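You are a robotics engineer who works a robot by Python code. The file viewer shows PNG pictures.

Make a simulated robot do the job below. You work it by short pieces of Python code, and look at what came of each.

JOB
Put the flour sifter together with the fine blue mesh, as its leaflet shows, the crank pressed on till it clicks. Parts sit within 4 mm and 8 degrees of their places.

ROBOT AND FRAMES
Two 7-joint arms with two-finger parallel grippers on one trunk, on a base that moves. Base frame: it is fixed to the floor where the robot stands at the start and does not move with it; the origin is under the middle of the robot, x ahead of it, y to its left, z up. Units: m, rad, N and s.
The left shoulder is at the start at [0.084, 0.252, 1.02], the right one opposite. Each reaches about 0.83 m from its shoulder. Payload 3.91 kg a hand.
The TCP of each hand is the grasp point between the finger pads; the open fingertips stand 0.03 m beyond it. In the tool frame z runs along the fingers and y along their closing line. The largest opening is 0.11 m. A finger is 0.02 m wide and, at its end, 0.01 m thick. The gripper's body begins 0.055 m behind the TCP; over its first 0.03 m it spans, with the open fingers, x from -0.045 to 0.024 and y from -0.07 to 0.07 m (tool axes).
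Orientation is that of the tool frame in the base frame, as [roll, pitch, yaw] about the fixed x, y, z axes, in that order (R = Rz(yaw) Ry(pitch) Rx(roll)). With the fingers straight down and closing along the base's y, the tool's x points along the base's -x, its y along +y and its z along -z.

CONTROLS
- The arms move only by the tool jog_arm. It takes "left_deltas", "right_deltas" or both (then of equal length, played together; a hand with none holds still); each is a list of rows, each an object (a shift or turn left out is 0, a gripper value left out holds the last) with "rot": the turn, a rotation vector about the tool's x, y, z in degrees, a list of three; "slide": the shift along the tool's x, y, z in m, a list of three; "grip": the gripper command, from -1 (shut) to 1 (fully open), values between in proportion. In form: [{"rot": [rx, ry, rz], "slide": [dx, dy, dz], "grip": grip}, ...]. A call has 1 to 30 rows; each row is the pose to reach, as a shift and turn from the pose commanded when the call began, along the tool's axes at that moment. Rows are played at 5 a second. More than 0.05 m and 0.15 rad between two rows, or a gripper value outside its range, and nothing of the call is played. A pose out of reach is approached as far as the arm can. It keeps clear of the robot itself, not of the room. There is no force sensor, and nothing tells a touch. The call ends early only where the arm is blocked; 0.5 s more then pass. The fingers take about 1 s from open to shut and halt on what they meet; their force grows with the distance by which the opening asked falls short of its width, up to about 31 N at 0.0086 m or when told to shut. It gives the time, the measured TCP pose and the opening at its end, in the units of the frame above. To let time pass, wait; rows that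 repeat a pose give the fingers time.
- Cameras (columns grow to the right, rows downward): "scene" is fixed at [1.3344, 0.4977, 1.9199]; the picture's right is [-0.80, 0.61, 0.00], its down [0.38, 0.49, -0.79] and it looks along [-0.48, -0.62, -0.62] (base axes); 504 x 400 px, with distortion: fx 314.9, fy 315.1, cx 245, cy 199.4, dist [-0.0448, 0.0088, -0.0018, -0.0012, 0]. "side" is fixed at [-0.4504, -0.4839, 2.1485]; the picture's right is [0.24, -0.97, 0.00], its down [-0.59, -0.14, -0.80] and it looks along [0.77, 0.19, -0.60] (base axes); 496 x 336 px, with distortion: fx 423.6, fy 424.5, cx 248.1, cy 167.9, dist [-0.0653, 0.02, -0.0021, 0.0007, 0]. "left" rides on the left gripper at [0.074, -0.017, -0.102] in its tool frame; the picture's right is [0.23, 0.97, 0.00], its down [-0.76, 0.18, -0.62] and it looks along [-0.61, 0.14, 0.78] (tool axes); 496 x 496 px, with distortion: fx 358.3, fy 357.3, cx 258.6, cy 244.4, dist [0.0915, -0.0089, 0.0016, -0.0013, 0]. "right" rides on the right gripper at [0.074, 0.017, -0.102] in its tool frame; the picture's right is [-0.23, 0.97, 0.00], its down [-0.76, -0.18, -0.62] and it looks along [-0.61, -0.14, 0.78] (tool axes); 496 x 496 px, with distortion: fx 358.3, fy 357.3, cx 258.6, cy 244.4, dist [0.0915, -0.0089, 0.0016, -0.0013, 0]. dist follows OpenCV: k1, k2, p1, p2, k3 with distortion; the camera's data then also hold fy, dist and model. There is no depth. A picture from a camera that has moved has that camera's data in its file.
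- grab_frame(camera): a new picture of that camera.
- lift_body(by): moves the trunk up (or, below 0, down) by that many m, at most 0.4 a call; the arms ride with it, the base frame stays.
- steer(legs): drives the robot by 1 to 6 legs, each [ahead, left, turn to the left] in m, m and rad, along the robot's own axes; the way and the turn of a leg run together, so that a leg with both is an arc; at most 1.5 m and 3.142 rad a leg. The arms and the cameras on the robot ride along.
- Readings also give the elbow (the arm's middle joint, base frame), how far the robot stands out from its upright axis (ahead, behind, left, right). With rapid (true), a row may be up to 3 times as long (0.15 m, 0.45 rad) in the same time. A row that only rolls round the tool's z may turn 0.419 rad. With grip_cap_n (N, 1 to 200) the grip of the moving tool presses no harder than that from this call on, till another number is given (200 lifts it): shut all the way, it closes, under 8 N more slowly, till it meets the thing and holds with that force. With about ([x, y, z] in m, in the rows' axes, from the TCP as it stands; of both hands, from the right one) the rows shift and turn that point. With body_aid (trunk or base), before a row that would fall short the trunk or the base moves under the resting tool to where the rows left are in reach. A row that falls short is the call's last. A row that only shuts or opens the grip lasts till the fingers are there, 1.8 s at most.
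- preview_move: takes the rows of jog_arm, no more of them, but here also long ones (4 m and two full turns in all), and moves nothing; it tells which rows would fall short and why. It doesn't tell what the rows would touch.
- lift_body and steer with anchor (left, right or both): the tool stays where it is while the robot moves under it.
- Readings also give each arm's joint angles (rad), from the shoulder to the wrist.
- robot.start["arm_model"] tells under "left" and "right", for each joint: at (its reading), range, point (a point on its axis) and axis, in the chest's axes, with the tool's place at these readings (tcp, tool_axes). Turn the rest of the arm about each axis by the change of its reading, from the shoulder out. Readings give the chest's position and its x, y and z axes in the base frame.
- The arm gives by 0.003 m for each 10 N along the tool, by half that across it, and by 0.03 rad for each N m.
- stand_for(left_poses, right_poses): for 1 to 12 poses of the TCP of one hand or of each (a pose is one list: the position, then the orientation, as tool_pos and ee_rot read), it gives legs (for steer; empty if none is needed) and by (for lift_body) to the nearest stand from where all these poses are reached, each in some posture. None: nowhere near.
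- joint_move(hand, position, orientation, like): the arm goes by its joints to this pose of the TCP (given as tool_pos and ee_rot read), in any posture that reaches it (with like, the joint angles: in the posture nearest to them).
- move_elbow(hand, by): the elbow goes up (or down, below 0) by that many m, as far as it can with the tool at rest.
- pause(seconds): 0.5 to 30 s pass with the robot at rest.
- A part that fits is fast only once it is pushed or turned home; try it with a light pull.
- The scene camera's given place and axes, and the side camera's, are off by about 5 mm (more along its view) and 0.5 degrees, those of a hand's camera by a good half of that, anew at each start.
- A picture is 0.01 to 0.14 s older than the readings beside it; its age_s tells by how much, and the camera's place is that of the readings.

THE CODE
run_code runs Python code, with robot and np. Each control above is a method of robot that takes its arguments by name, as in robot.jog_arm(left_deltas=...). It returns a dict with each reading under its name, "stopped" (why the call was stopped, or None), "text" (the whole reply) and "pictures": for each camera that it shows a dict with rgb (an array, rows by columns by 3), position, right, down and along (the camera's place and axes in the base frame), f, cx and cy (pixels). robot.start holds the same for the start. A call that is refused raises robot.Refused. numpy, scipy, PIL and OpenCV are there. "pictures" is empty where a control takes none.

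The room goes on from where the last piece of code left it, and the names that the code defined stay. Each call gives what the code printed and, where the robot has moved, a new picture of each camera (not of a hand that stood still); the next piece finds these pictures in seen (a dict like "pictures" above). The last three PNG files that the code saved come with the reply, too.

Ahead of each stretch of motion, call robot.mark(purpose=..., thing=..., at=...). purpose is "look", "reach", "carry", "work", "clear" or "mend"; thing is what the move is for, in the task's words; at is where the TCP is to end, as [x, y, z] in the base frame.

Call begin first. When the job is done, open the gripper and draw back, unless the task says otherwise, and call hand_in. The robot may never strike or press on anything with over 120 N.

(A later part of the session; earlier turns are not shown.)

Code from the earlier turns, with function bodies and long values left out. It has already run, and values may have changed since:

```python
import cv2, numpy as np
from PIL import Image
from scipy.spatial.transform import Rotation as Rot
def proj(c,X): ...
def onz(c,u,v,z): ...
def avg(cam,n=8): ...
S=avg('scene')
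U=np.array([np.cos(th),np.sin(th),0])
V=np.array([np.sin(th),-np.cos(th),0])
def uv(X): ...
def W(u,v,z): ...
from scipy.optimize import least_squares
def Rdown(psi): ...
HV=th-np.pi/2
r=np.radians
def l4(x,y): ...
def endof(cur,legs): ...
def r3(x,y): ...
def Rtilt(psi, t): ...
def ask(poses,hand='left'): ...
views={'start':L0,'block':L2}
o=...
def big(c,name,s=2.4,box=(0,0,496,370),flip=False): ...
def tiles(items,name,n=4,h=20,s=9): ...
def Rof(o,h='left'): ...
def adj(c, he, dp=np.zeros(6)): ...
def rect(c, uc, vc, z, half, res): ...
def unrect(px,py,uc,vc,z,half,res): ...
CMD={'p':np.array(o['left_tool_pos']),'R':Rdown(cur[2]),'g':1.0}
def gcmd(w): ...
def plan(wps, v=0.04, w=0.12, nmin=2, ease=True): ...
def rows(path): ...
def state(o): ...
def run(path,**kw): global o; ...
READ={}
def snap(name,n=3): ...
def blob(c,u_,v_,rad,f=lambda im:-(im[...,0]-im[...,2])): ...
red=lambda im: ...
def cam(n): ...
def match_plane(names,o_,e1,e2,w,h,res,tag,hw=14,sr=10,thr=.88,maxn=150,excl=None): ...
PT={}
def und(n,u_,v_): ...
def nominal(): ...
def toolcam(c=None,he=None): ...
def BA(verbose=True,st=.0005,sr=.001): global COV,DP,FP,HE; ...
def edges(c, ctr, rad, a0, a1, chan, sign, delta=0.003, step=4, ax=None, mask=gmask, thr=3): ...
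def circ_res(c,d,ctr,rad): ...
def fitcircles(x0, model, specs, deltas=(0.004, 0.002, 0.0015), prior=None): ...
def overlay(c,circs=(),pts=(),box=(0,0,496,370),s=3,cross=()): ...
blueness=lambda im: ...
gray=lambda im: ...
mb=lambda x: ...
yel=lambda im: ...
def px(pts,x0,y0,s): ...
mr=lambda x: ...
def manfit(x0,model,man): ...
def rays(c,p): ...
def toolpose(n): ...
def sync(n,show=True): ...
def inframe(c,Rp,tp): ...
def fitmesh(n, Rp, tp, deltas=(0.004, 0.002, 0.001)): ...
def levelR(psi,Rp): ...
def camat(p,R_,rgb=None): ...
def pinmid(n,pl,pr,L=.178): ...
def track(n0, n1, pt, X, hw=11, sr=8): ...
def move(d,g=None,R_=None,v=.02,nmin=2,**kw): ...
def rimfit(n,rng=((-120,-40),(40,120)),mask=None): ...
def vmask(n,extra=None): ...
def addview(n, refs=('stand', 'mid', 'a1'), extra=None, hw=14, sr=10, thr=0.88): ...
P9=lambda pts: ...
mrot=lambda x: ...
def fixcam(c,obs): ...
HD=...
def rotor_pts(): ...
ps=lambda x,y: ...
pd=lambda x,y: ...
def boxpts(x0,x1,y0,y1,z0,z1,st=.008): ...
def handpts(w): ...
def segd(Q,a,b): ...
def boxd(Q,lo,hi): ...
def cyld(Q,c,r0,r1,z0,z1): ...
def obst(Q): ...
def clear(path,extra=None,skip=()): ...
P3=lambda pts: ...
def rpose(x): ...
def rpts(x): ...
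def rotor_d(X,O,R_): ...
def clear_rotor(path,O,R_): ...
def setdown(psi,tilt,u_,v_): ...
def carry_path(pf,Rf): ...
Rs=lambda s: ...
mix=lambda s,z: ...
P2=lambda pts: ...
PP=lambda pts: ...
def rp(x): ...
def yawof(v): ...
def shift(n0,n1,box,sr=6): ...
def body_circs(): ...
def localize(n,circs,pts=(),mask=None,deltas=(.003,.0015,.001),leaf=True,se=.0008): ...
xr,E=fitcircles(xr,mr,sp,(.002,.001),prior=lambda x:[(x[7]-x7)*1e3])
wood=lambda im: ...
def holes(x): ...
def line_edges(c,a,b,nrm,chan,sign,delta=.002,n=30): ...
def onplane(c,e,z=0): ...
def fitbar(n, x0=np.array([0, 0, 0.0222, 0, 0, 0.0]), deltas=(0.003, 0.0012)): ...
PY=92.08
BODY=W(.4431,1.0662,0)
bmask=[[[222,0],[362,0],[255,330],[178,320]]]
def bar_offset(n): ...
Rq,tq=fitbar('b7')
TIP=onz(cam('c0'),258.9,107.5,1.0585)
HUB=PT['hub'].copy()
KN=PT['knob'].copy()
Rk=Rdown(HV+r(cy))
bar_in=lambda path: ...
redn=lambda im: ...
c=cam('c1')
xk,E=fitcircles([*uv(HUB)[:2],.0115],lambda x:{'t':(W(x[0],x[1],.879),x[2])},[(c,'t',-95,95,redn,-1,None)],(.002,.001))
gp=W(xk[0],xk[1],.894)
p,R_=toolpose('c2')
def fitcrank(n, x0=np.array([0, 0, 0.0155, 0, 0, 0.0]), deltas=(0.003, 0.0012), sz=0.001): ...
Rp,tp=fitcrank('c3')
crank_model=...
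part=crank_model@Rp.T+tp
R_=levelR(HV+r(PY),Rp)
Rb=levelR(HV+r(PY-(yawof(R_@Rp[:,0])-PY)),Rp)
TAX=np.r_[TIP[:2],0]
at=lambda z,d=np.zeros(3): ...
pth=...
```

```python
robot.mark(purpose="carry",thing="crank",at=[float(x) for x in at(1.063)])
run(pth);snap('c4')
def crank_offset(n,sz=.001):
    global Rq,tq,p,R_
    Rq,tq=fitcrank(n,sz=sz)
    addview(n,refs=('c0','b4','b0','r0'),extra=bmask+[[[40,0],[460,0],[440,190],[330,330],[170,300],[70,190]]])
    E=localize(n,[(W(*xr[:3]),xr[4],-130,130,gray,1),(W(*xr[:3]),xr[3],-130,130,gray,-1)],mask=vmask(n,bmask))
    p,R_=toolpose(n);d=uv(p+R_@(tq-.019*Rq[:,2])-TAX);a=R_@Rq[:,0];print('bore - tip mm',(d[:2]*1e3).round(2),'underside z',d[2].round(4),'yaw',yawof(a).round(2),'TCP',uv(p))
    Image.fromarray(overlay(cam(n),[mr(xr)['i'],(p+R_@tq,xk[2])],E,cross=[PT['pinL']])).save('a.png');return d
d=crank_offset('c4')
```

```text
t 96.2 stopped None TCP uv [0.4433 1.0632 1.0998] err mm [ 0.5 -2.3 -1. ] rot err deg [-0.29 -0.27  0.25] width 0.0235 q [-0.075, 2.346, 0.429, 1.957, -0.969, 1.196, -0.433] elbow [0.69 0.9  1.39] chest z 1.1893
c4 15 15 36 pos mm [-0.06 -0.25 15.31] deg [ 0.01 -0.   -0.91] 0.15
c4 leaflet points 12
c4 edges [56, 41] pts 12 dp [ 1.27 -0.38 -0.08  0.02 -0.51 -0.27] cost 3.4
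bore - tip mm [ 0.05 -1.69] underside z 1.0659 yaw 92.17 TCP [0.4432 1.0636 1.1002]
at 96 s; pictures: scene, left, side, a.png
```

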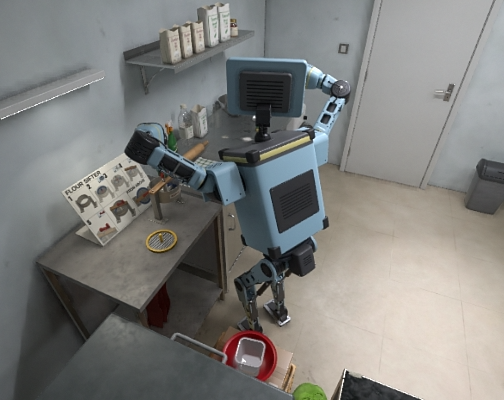

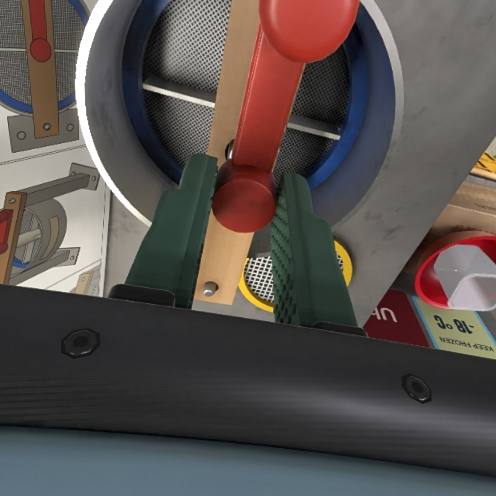

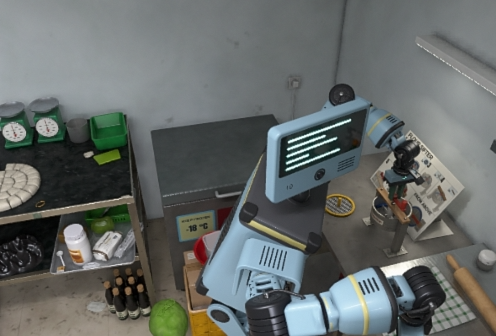

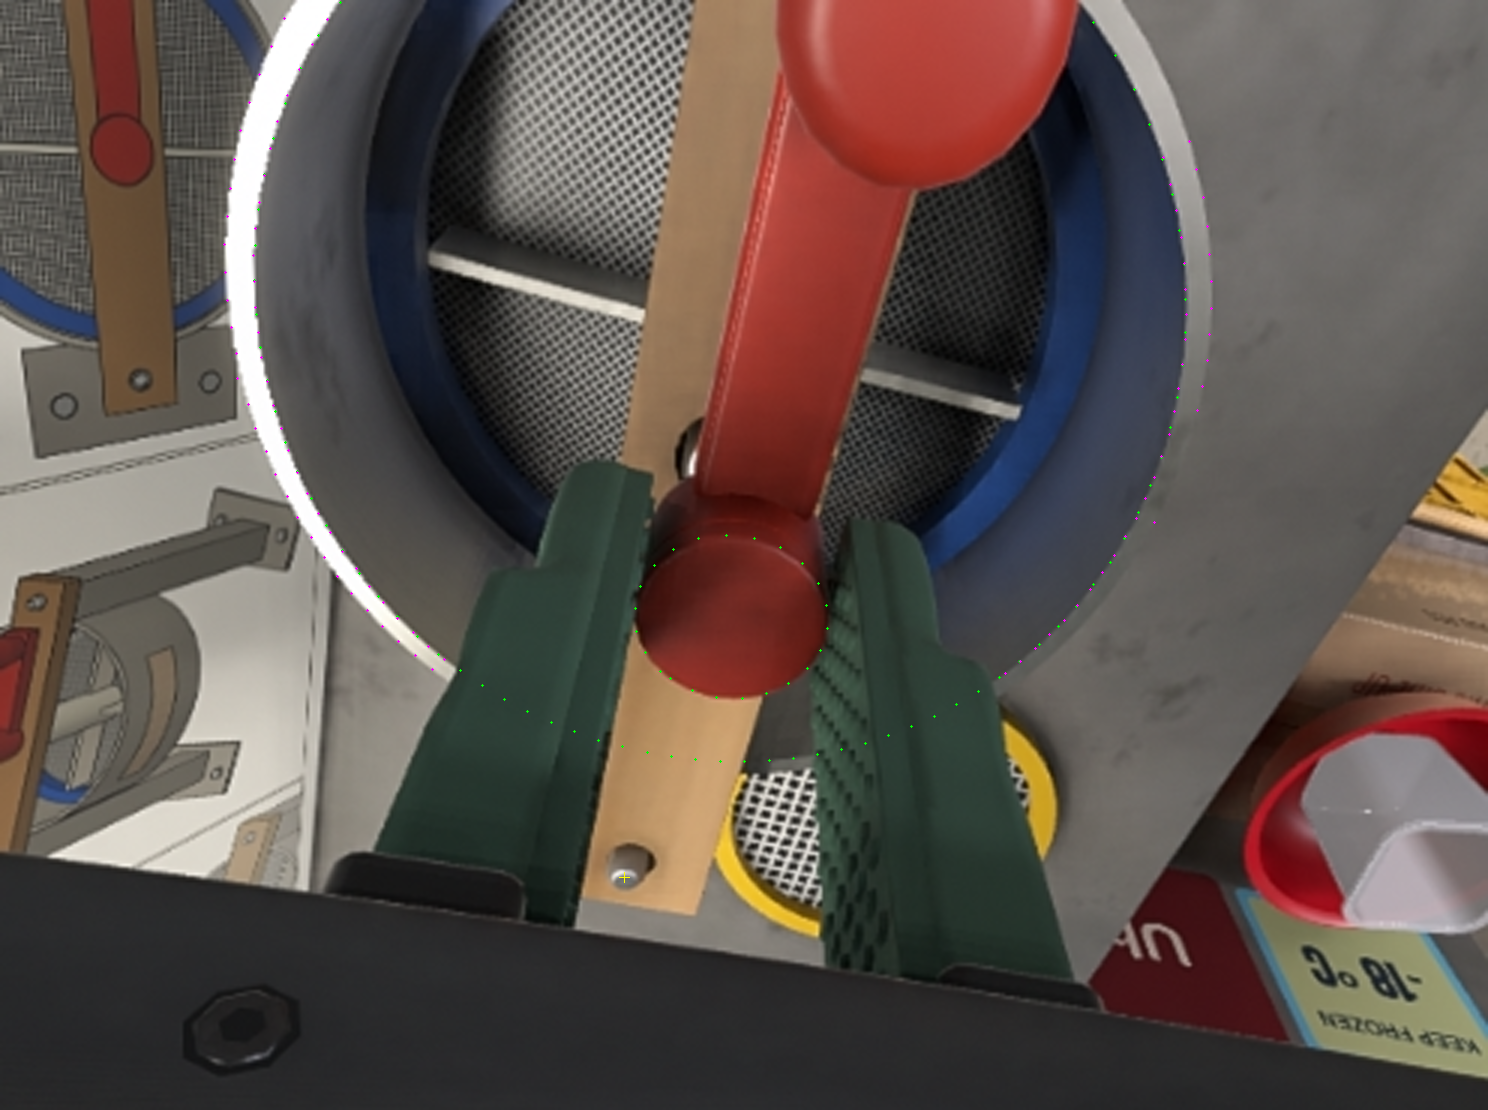

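```python
p0=CMD['p'].copy();R0c=CMD['R'];dd=W(-d[0],-d[1],0)
run([(p0+dd+[0,0,-z],R0c,-1.) for z in(.0015,.004,.007,.011,.0145)]);snap('c5');d=crank_offset('c5');print(shift('c4','c5',(255,20,365,75)))
```

```text
t 97.6 stopped None TCP uv [0.4429 1.0653 1.0861] err mm [ 0.1 -1.9 -0.2] rot err deg [-0.17 -0.16  0.25] width 0.0235 q [-0.103, 2.344, 0.419, 1.963, -0.99, 1.162, -0.426] elbow [0.69 0.91 1.39] chest z 1.1893
c5 15 15 36 pos mm [ 0.18 -0.31 14.99] deg [-0.    0.   -0.86] 0.18
c5 leaflet points 8
c5 edges [55, 42] pts 8 dp [ 0.47 -0.84 -0.4   0.56 -1.25  0.74] cost 3.2
bore - tip mm [-0.13  0.4 ] underside z 1.0517 yaw 92.24 TCP [0.4432 1.0656 1.0857]
(0, 0, 0.86)
at 98 s; pictures: scene, left, side, a.png
```

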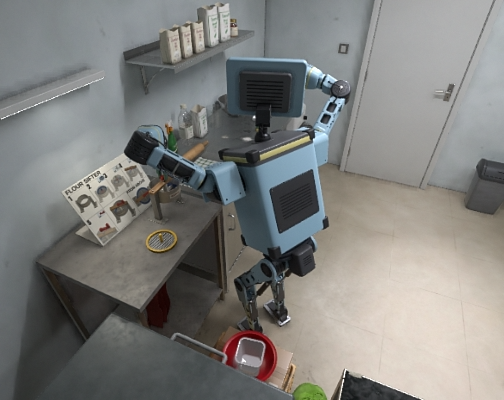

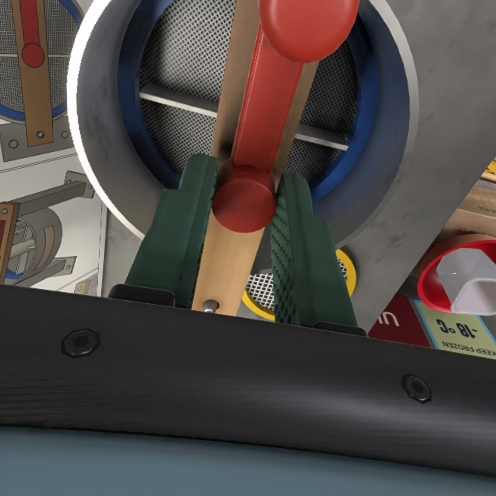

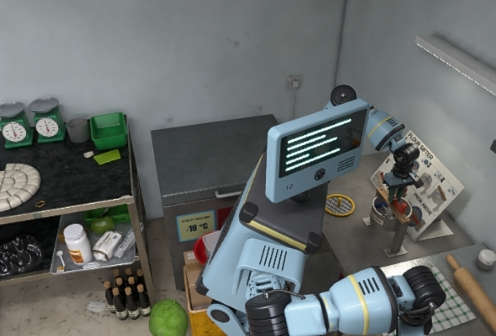

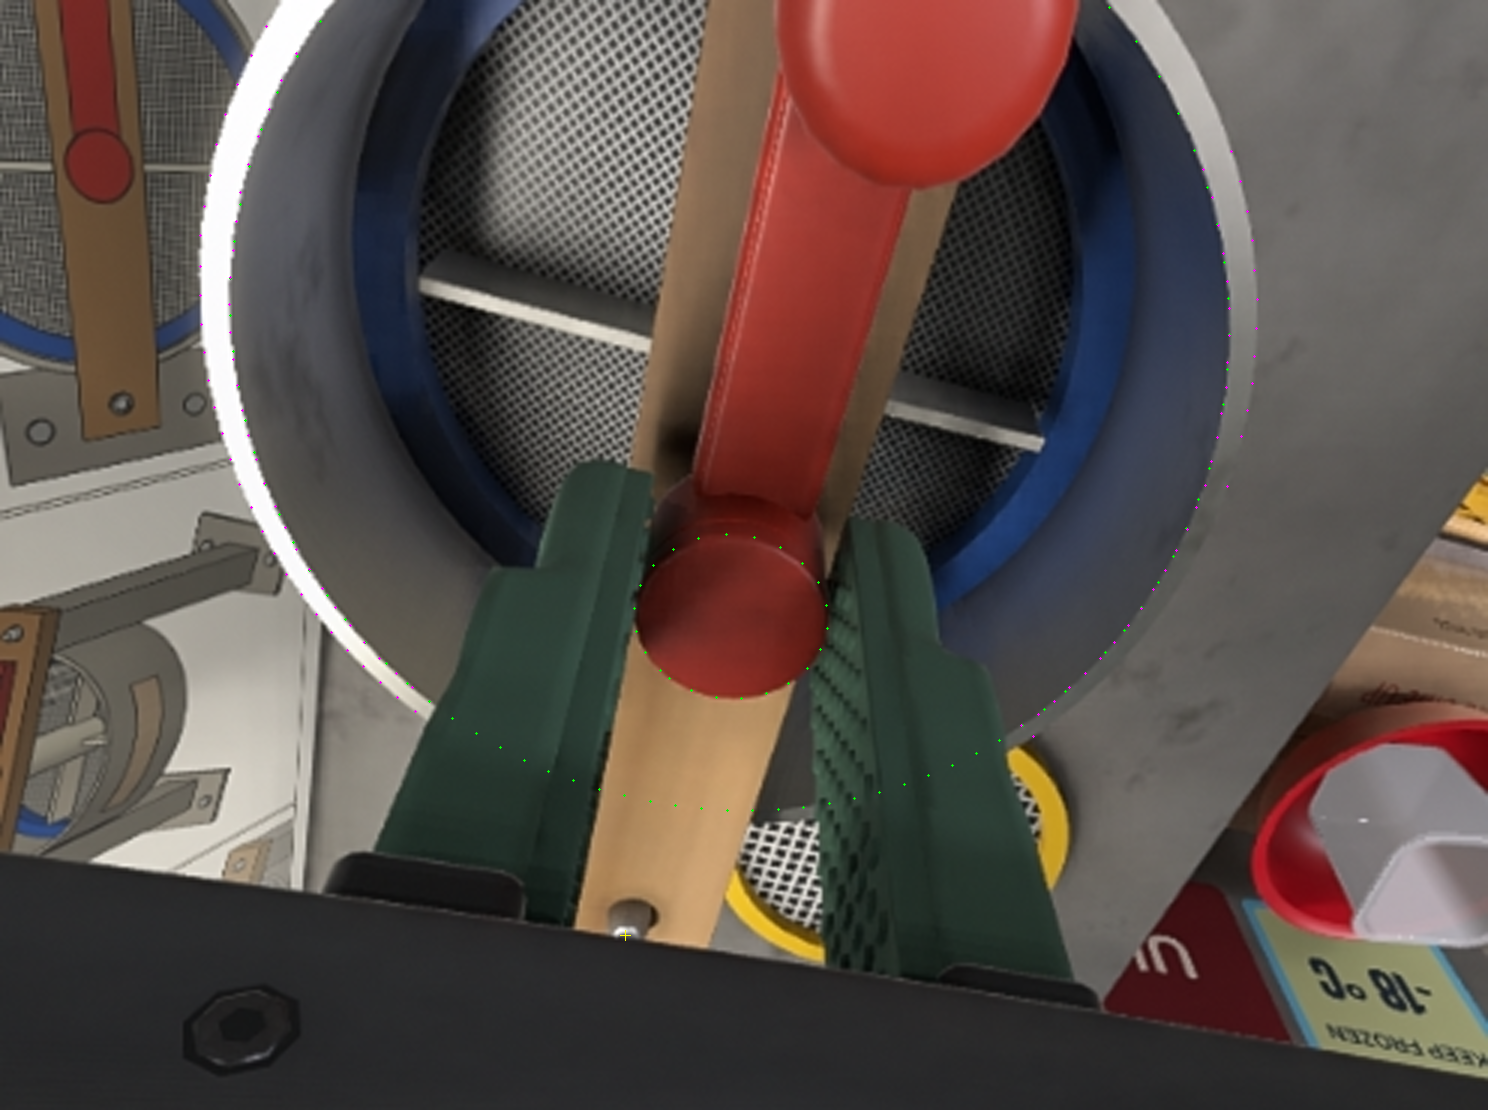

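```python
p0=CMD['p'].copy();R0c=CMD['R'];dd=W(0,-.0002,0);PRESS0=p0.copy()
robot.mark(purpose="work",thing="crank",at=[float(x) for x in p0-[0,0,.0077]])
run([(p0+dd+[0,0,-z],R0c,-1.) for z in(.002,.005,.008,.011,.0137,.0137)],grip_cap_n=24);snap('c6');d=crank_offset('c6');print(shift('c4','c6',(255,20,365,75),10),shift('c4','c6',(218,175,270,236),10))
```

```text
t 98.9 stopped None TCP uv [0.4415 1.0652 1.0797] err mm [-1.3 -1.8  7.1] rot err deg [-0.17 -0.16  0.25] width 0.0233 q [-0.122, 2.347, 0.415, 1.965, -1.0, 1.145, -0.422] elbow [0.69 0.92 1.38] chest z 1.1892
c6 15 15 36 pos mm [-0.07 -0.25 15.3 ] deg [-0.01  0.   -0.85] 0.15
c6 leaflet points 4
c6 edges [55, 41] pts 4 dp [ 0.42  0.67 -0.2  -0.19 -0.18 -0.08] cost 1.3
bore - tip mm [-0.33  0.55] underside z 1.0445 yaw 92.17 TCP [0.4427 1.0659 1.0788]
(0, 0, 0.8) (0, 0, 0.64)
at 99 s; pictures: scene, left, side, a.png
```

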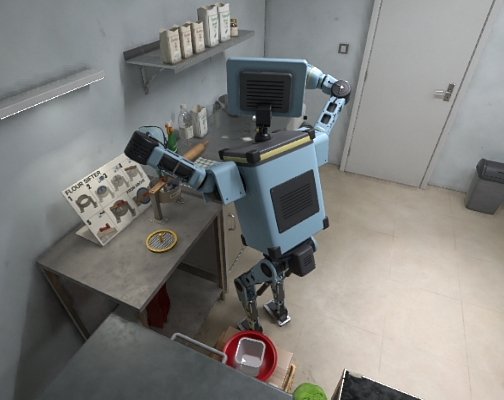

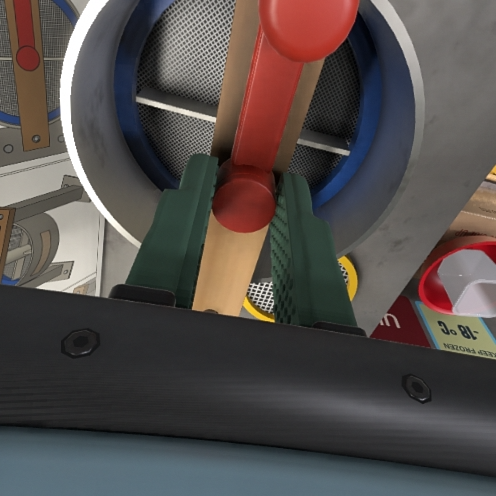

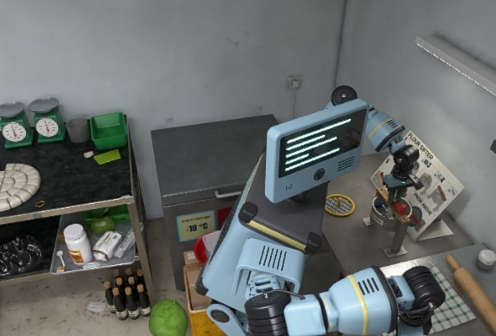

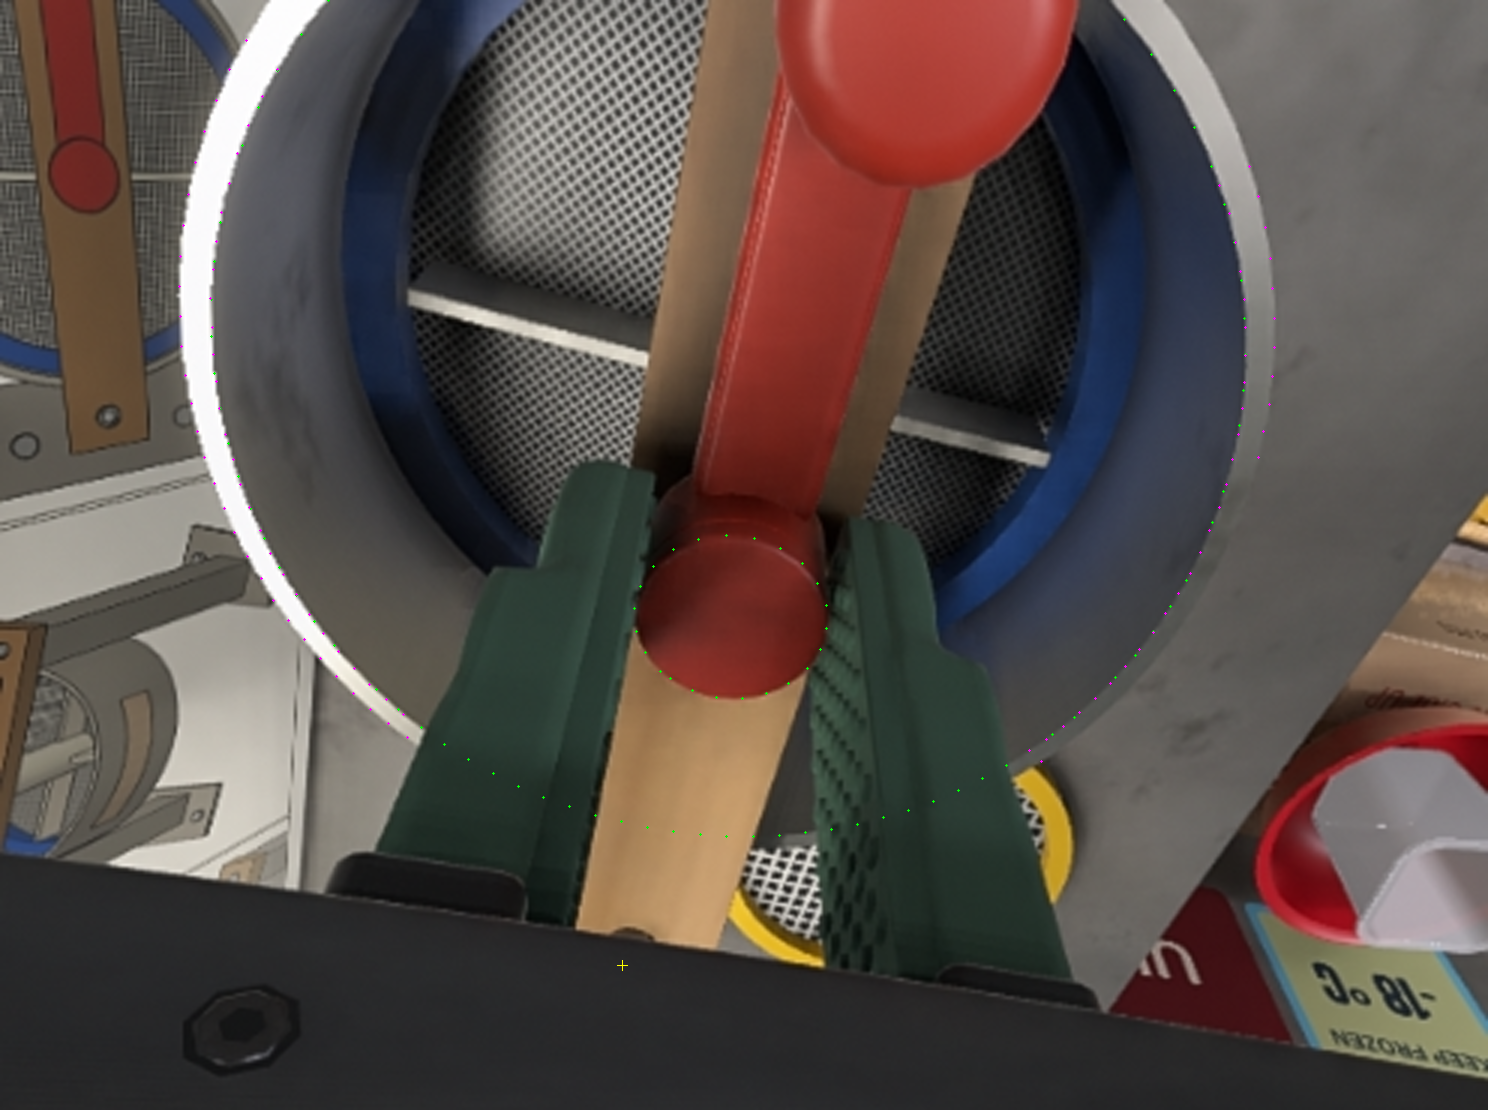

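```python
p0=CMD['p'].copy();R0c=CMD['R']
robot.mark(purpose="work",thing="crank",at=[float(x) for x in p0+[0,0,.011]])
run([(p0+[0,0,z],R0c,-1.) for z in(.004,.008,.011)]);snap('c7');d=crank_offset('c7')
def subshift(n0,n1,box,sr=6):
    x0,y0,x1,y1=box;g=lambda n:cv2.GaussianBlur(gray(views[n]['rgb'].astype(np.float32)),(0,0),1.2)
    s_=cv2.matchTemplate(g(n1)[y0-sr:y1+sr,x0-sr:x1+sr],g(n0)[y0:y1,x0:x1],cv2.TM_CCOEFF_NORMED);_,mx,_,(a,b)=cv2.minMaxLoc(s_);return a-sr,b-sr,round(mx,2)
print('crank',shift('c6','c7',(255,20,365,75)),'blade tips',subshift('c6','c7',(131,92,150,106)),subshift('c6','c7',(336,146,354,159)))
for q in((136.3,98.5),(349,153.3)): print('if the rotor stayed',proj(cam('c7'),onz(cam('c6'),*q,.986))[0]-q)
tiles([(views[n],*q,n) for q in((136.3,98.5),(349,153.3)) for n in('c6','c7')],'b.png',n=4,h=20,s=9)
```

```text
t 99.9 stopped None TCP uv [0.441  1.0664 1.0837] err mm [-1.7 -0.6  0.1] rot err deg [-0.17 -0.16  0.25] width 0.0233 q [-0.112, 2.347, 0.419, 1.962, -0.991, 1.155, -0.424] elbow [0.69 0.91 1.38] chest z 1.1884
c7 15 15 35 pos mm [-0.15 -0.26 15.42] deg [-0.01 -0.   -0.87] 0.14
c7 leaflet points 8
c7 edges [56, 41] pts 8 dp [ 0.35 -1.1  -1.39  0.33 -1.6   0.21] cost 4.5
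bore - tip mm [-0.65  1.32] underside z 1.0487 yaw 92.21 TCP [0.4423 1.0667 1.0831]
crank (0, 0, 0.98) blade tips (0, 0, 0.98) (0, 0, 0.99)
if the rotor stayed [ 3.6468 -1.2928]
if the rotor stayed [-0.7268 -2.0507]
at 100 s; pictures: scene, left, side, a.png, b.png
```

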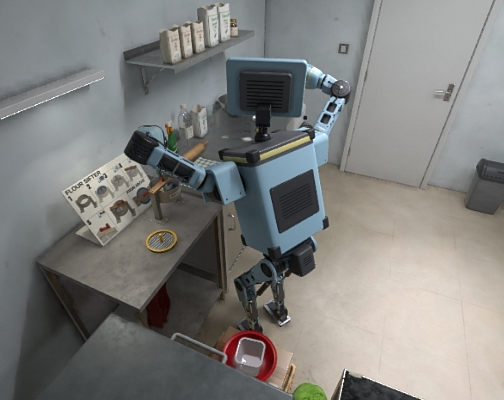

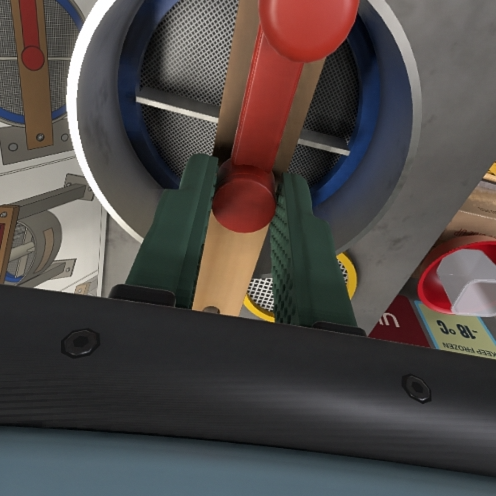

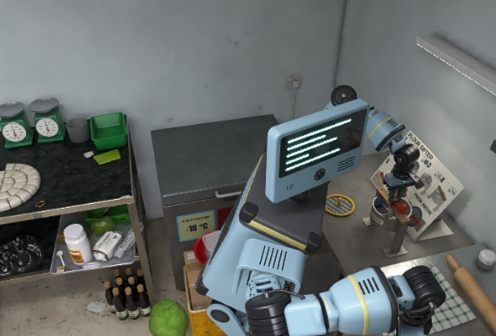

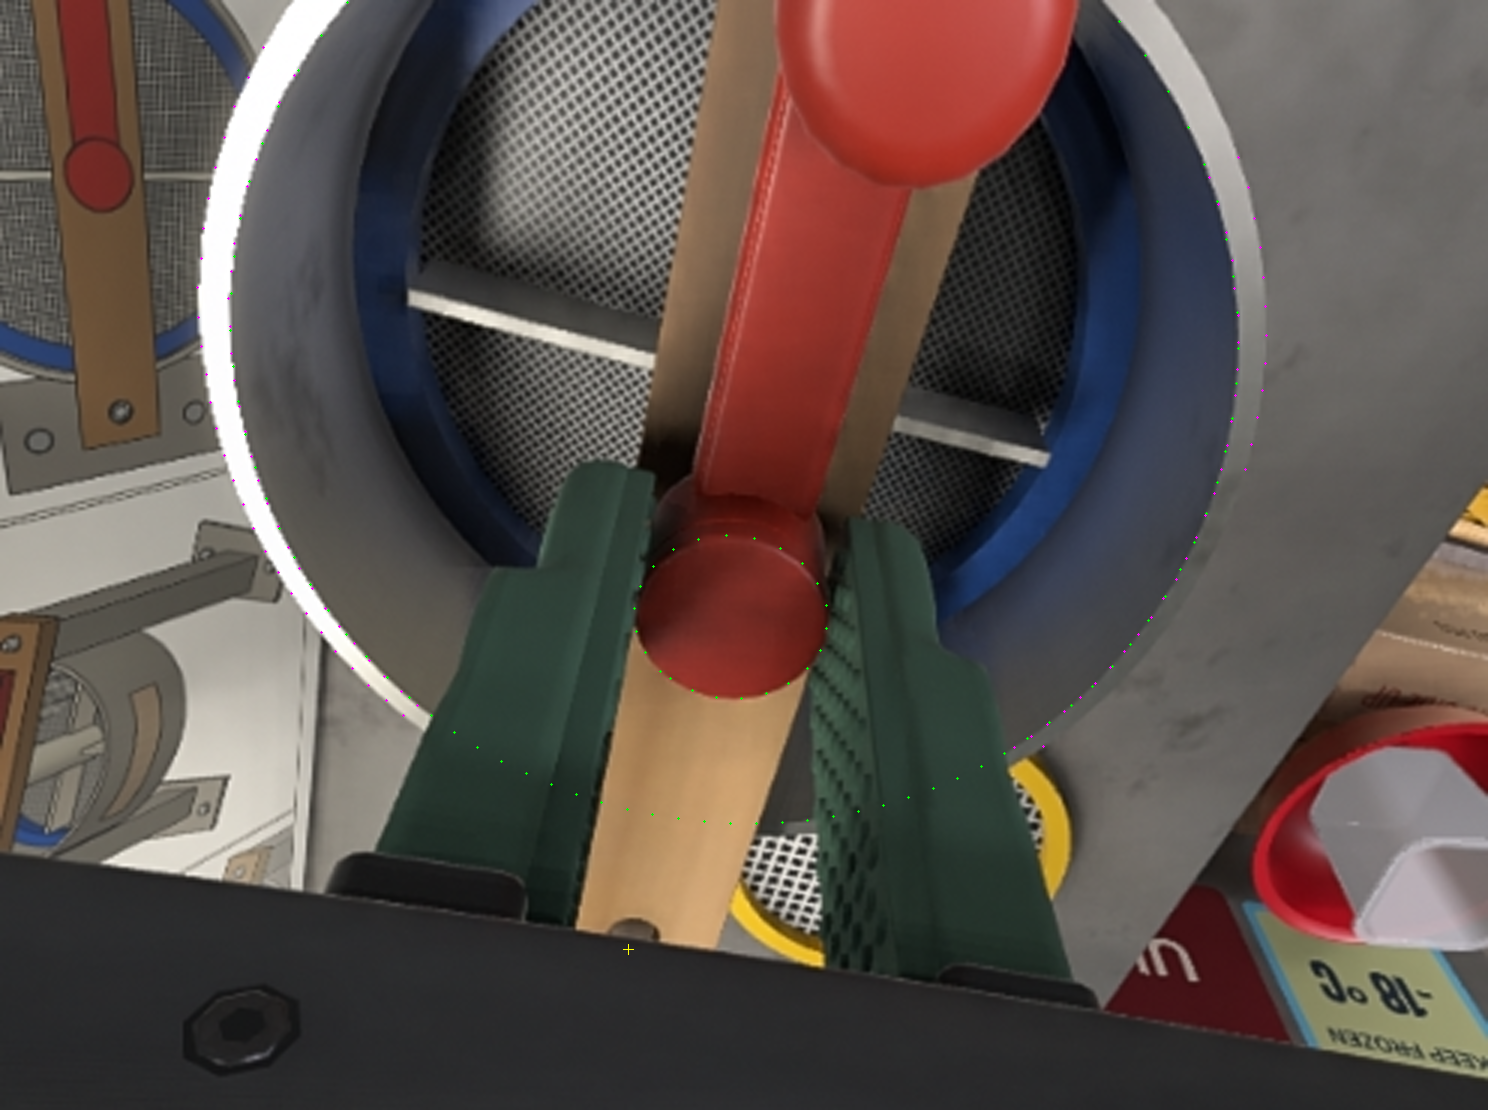

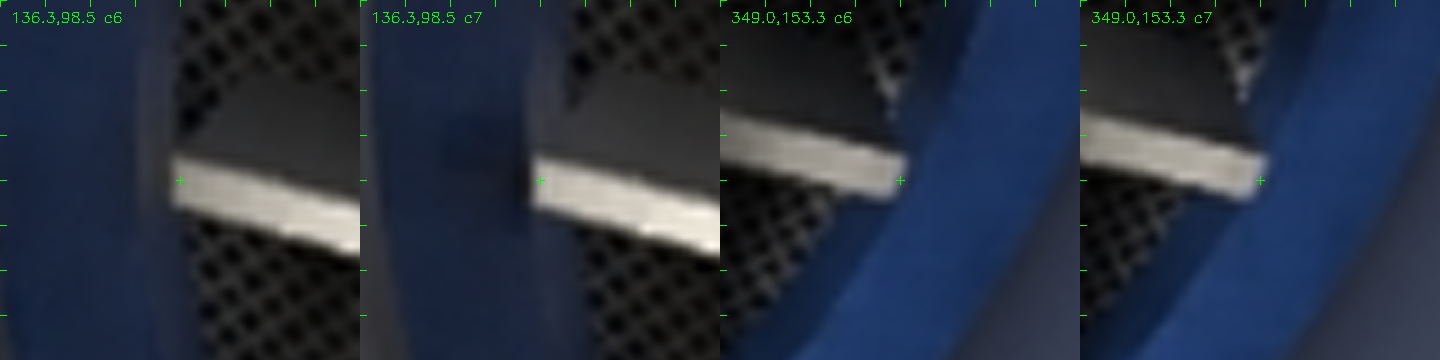

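```python
p0=CMD['p'].copy();R0c=CMD['R'];g1=p0+W(.0006,-.0009,-.0052)
robot.mark(purpose="work",thing="crank",at=[float(x) for x in g1])
run([((p0+g1)/2,R0c,-1.),(g1,R0c,-1.)]);snap('c8',1);d=crank_offset('c8')
sync('c8');p0=CMD['p'].copy();R0c=CMD['R'];g5=gcmd(.055);CMD['g']=g5
w=W(.50,.975,1.19)
robot.mark(purpose="clear",thing="crank",at=[float(x) for x in w])
pth=[(p0,R0c,gcmd(.045))]+plan([(p0+[0,0,.04],R0c,gcmd(.065)),(W(.455,1.045,1.155),Rdown(HV+r(75)),gcmd(.09)),(w,Rdown(HV+r(-2)),1.)],v=.025,w=.125)
clear(pth,skip=('bar','crank'));pv=robot.preview_move(left_deltas=rows(pth))['text'];print(pv)
if 'every row' in pv:
    run(pth);snap('e0',5);big(views['e0'],'a.png',3)
```

```text
t 100.6 stopped None TCP uv [0.4424 1.065  1.0798] err mm [-1.  -1.1  1.4] rot err deg [-0.17 -0.16  0.25] width 0.0233 q [-0.112, 2.344, 0.414, 1.972, -1.002, 1.145, -0.419] elbow [0.69 0.91 1.38] chest z 1.1884
c8 15 15 36 pos mm [-0.13 -0.25 15.39] deg [-0.   -0.   -0.85] 0.12
c8 leaflet points 5
c8 edges [56, 42] pts 5 dp [ 0.28 -0.15  0.25 -0.02 -0.23 -0.32] cost 1.4
bore - tip mm [ 0.23 -0.21] underside z 1.0449 yaw 92.17 TCP [0.4432 1.0651 1.0793]
cam-vs-reading mm [ 0.9  0.1 -0.5] deg [-0.04  0.09 -0.02]
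17 rows; clearances under 35 mm: []
every row is in reach
t 104.6 stopped None TCP uv [0.5006 0.9741 1.1905] err mm [ 0.6 -0.9  0.5] rot err deg [ 0.17 -0.03 -0.25] width 0.1086 q [0.182, 1.997, 0.681, 2.157, -0.967, 1.684, -1.902] elbow [0.78 0.86 1.33] chest z 1.1884
at 105 s; pictures: scene, left, side, a.png
```

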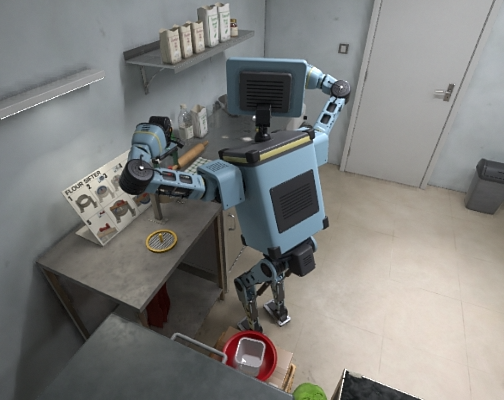

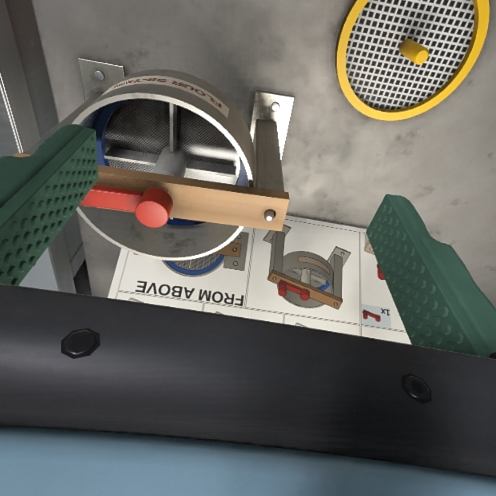

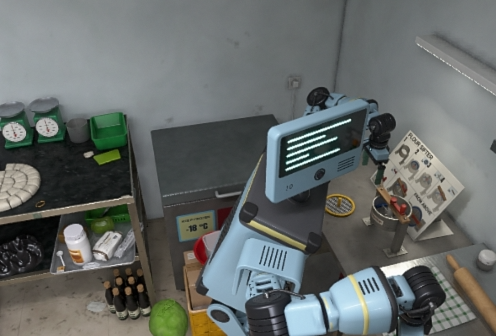

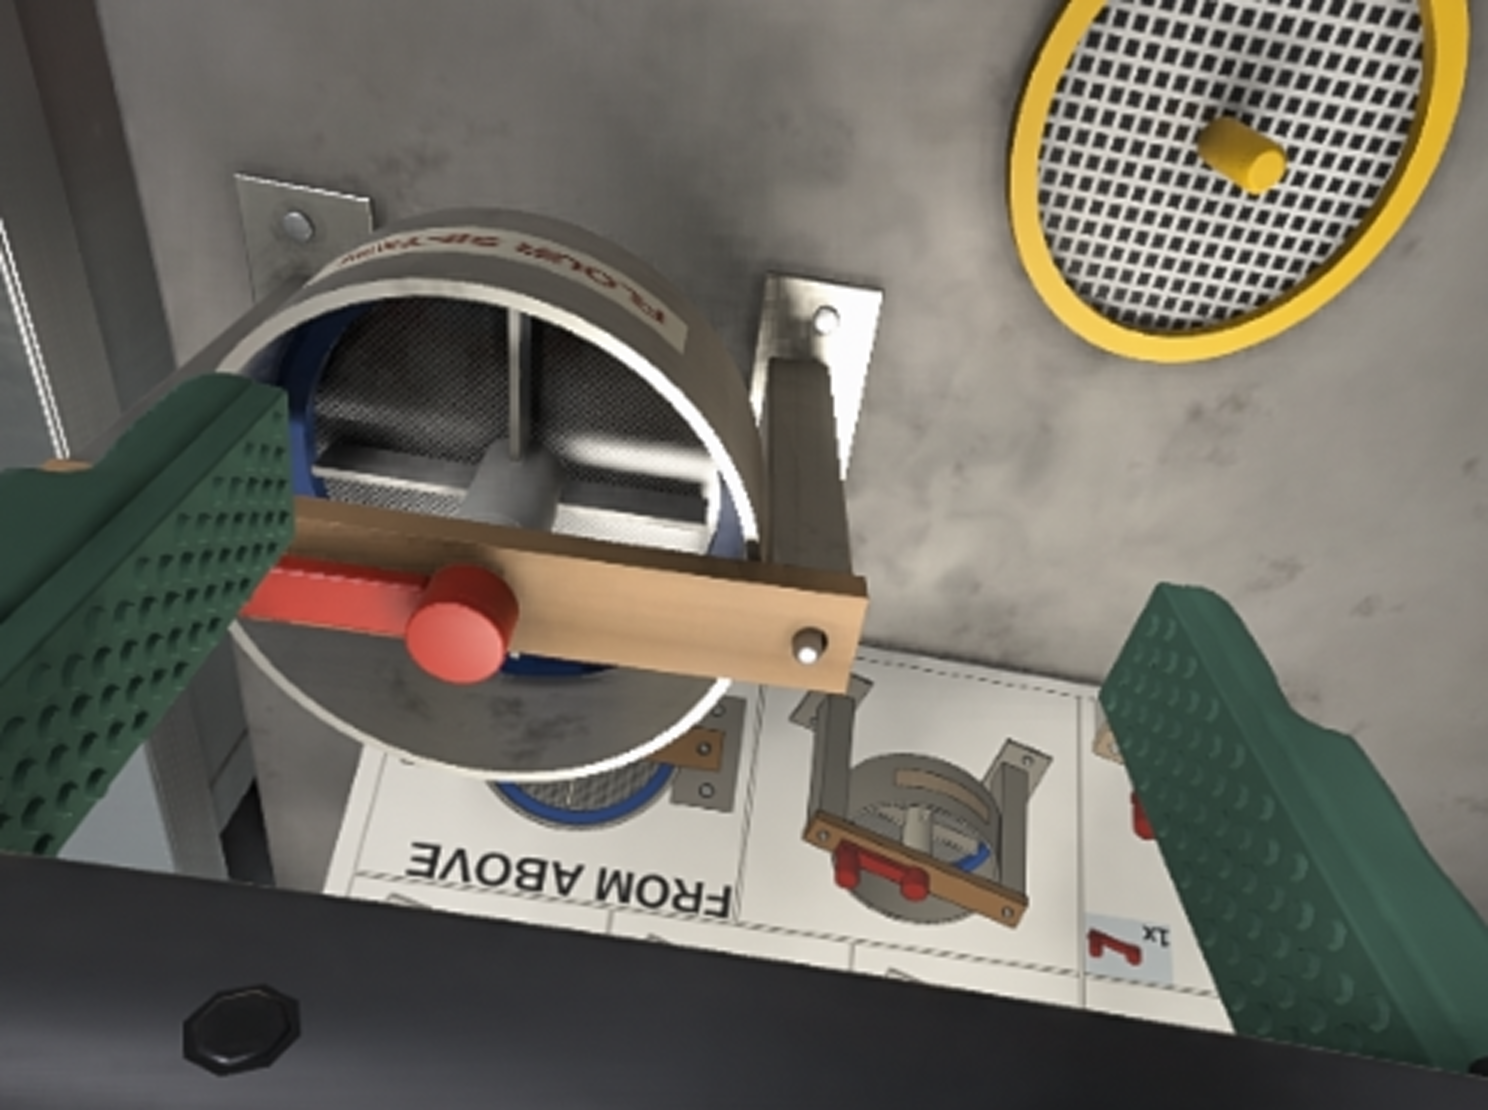

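```python
addview('e0',refs=('r0','stand','mid'),extra=[[[60,60],[300,60],[300,235],[240,265],[100,265]]])
E=localize('e0',[(W(*xr[:3]),xr[4],-180,180,gray,1),(W(*xr[:3]),xr[3],120,240,gray,-1)],pts=[(PT['pinL'],(268.8,217.4),.4),(PT['boltL'],(275,106.6),.6)],mask=vmask('e0',[[[60,155],[295,185],[290,235],[60,215]]]))
c=cam('e0');print('yellow mesh moved mm',(uv(onz(c,420.5,56.5,PT['yel'][2])-PT['yel'])*1e3).round(1))
xk2,E2=fitcircles([.443,1.0656,1.063],lambda x:{'t':(W(*x),xk[2])},[(c,'t',-80,80,redn,-1,None)],(.002,.001),prior=lambda x:[(x[1]-1.0656)/.0005*.2]);print('crank hub top',xk2,'axis',uv(BODY))
a=onz(c,*px([(275,556)],0,0,3)[0],1.052);b=onz(c,*px([(425,575)],0,0,3)[0],1.052);a2=onz(c,*px([(247,616)],0,0,3)[0],1.052);b2=onz(c,*px([(403,635)],0,0,3)[0],1.052);print('crank yaw',yawof(b-a),yawof(b2-a2),'bar line',PY)
print('rotor blade yaw',yawof(onz(c,*px([(705,530)],0,0,3)[0],.986)-onz(c,*px([(315,470)],0,0,3)[0],.986)))
e=W(np.sin(r(PY)),np.cos(r(PY)),0);nn=np.cross([0,0,1],e);Bc=W(.4431,1.0659,0)
cor=[Bc+i*.1014*e+j*.016*nn+[0,0,z] for i in(-1,1) for j in(-1,1) for z in(1.028,1.040)]+[Bc+i*e+j*.016*nn+[0,0,1.040] for i in(-.05,-.025,.025,.05) for j in(-1,1)]
Image.fromarray(overlay(c,[(W(*xk2),xk[2])],cross=cor,box=(0,80,320,280),s=5)).save('a.png')
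D6=avg('side',6);S6=avg('scene',6)
Image.fromarray(overlay(adj(D6,HD),cross=[Bc-.0888*e+[0,0,1.046],Bc+[0,0,1.063],Bc-.064*e+[0,0,1.085]]+[x for x in cor[:4] if x[2]>1.03],box=(360,175,425,255),s=11)).save('b.png')
Image.fromarray(np.hstack([S['rgb'],S6['rgb']])).save('c.png')
```

```text
e0 leaflet points 18
e0 edges [81, 38] pts 20 dp [ 0.94  0.7  -0.46 -0.37  1.02  0.73] cost 4.8
yellow mesh moved mm [-0.6  0.   0. ]
n [41] median mm 0.046
crank hub top [0.4438 1.0655 1.0632] axis [0.4431 1.0662 0.    ]
crank yaw 92.7756070395225 92.47304359952837 bar line 92.08
rotor blade yaw 91.59486041043324
at 105 s; pictures: a.png, b.png, c.png
```

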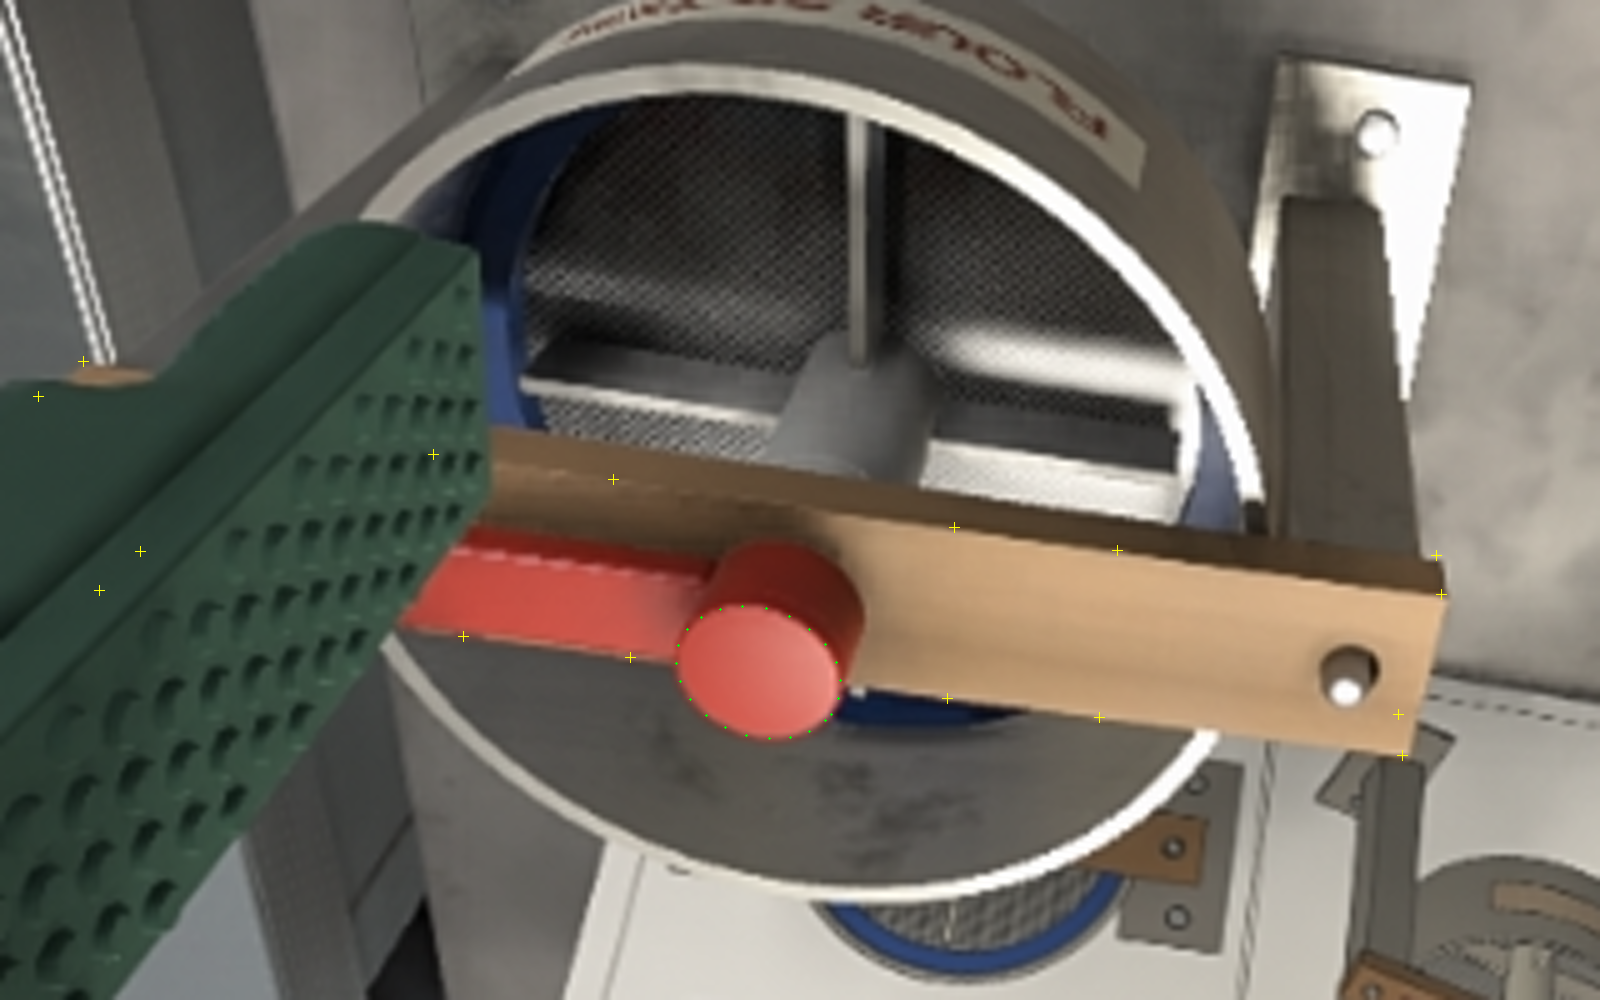

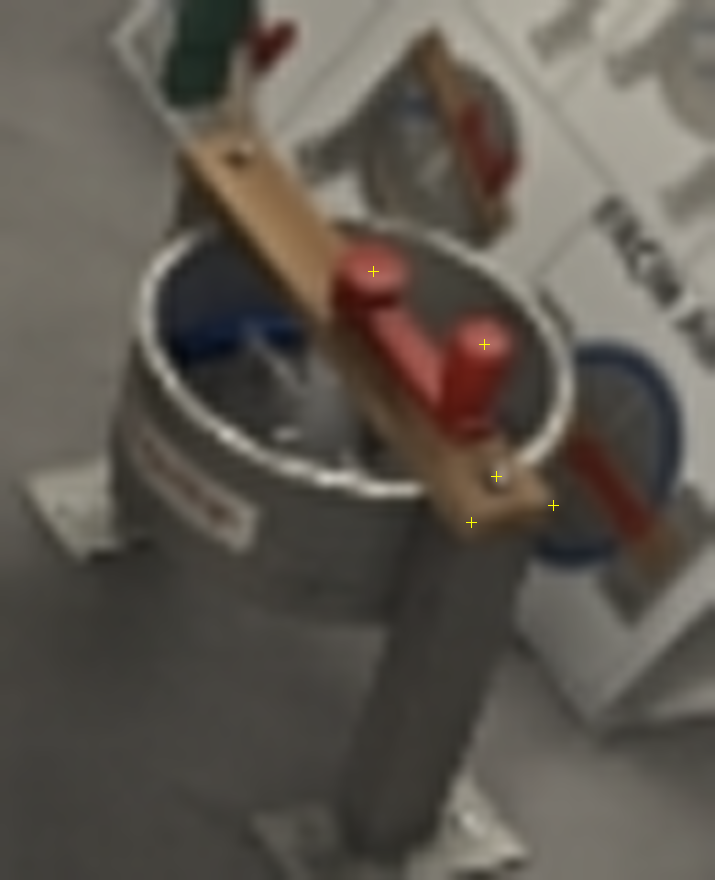

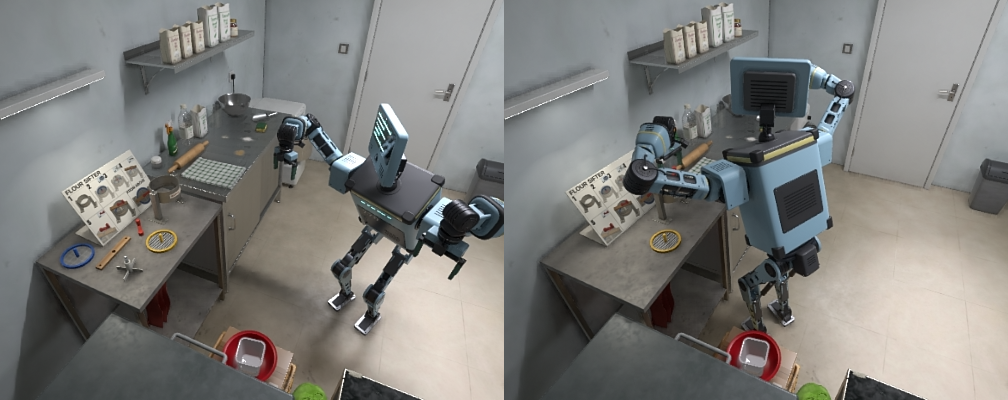

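Request:
hand_in()

```text
Handed in.
```

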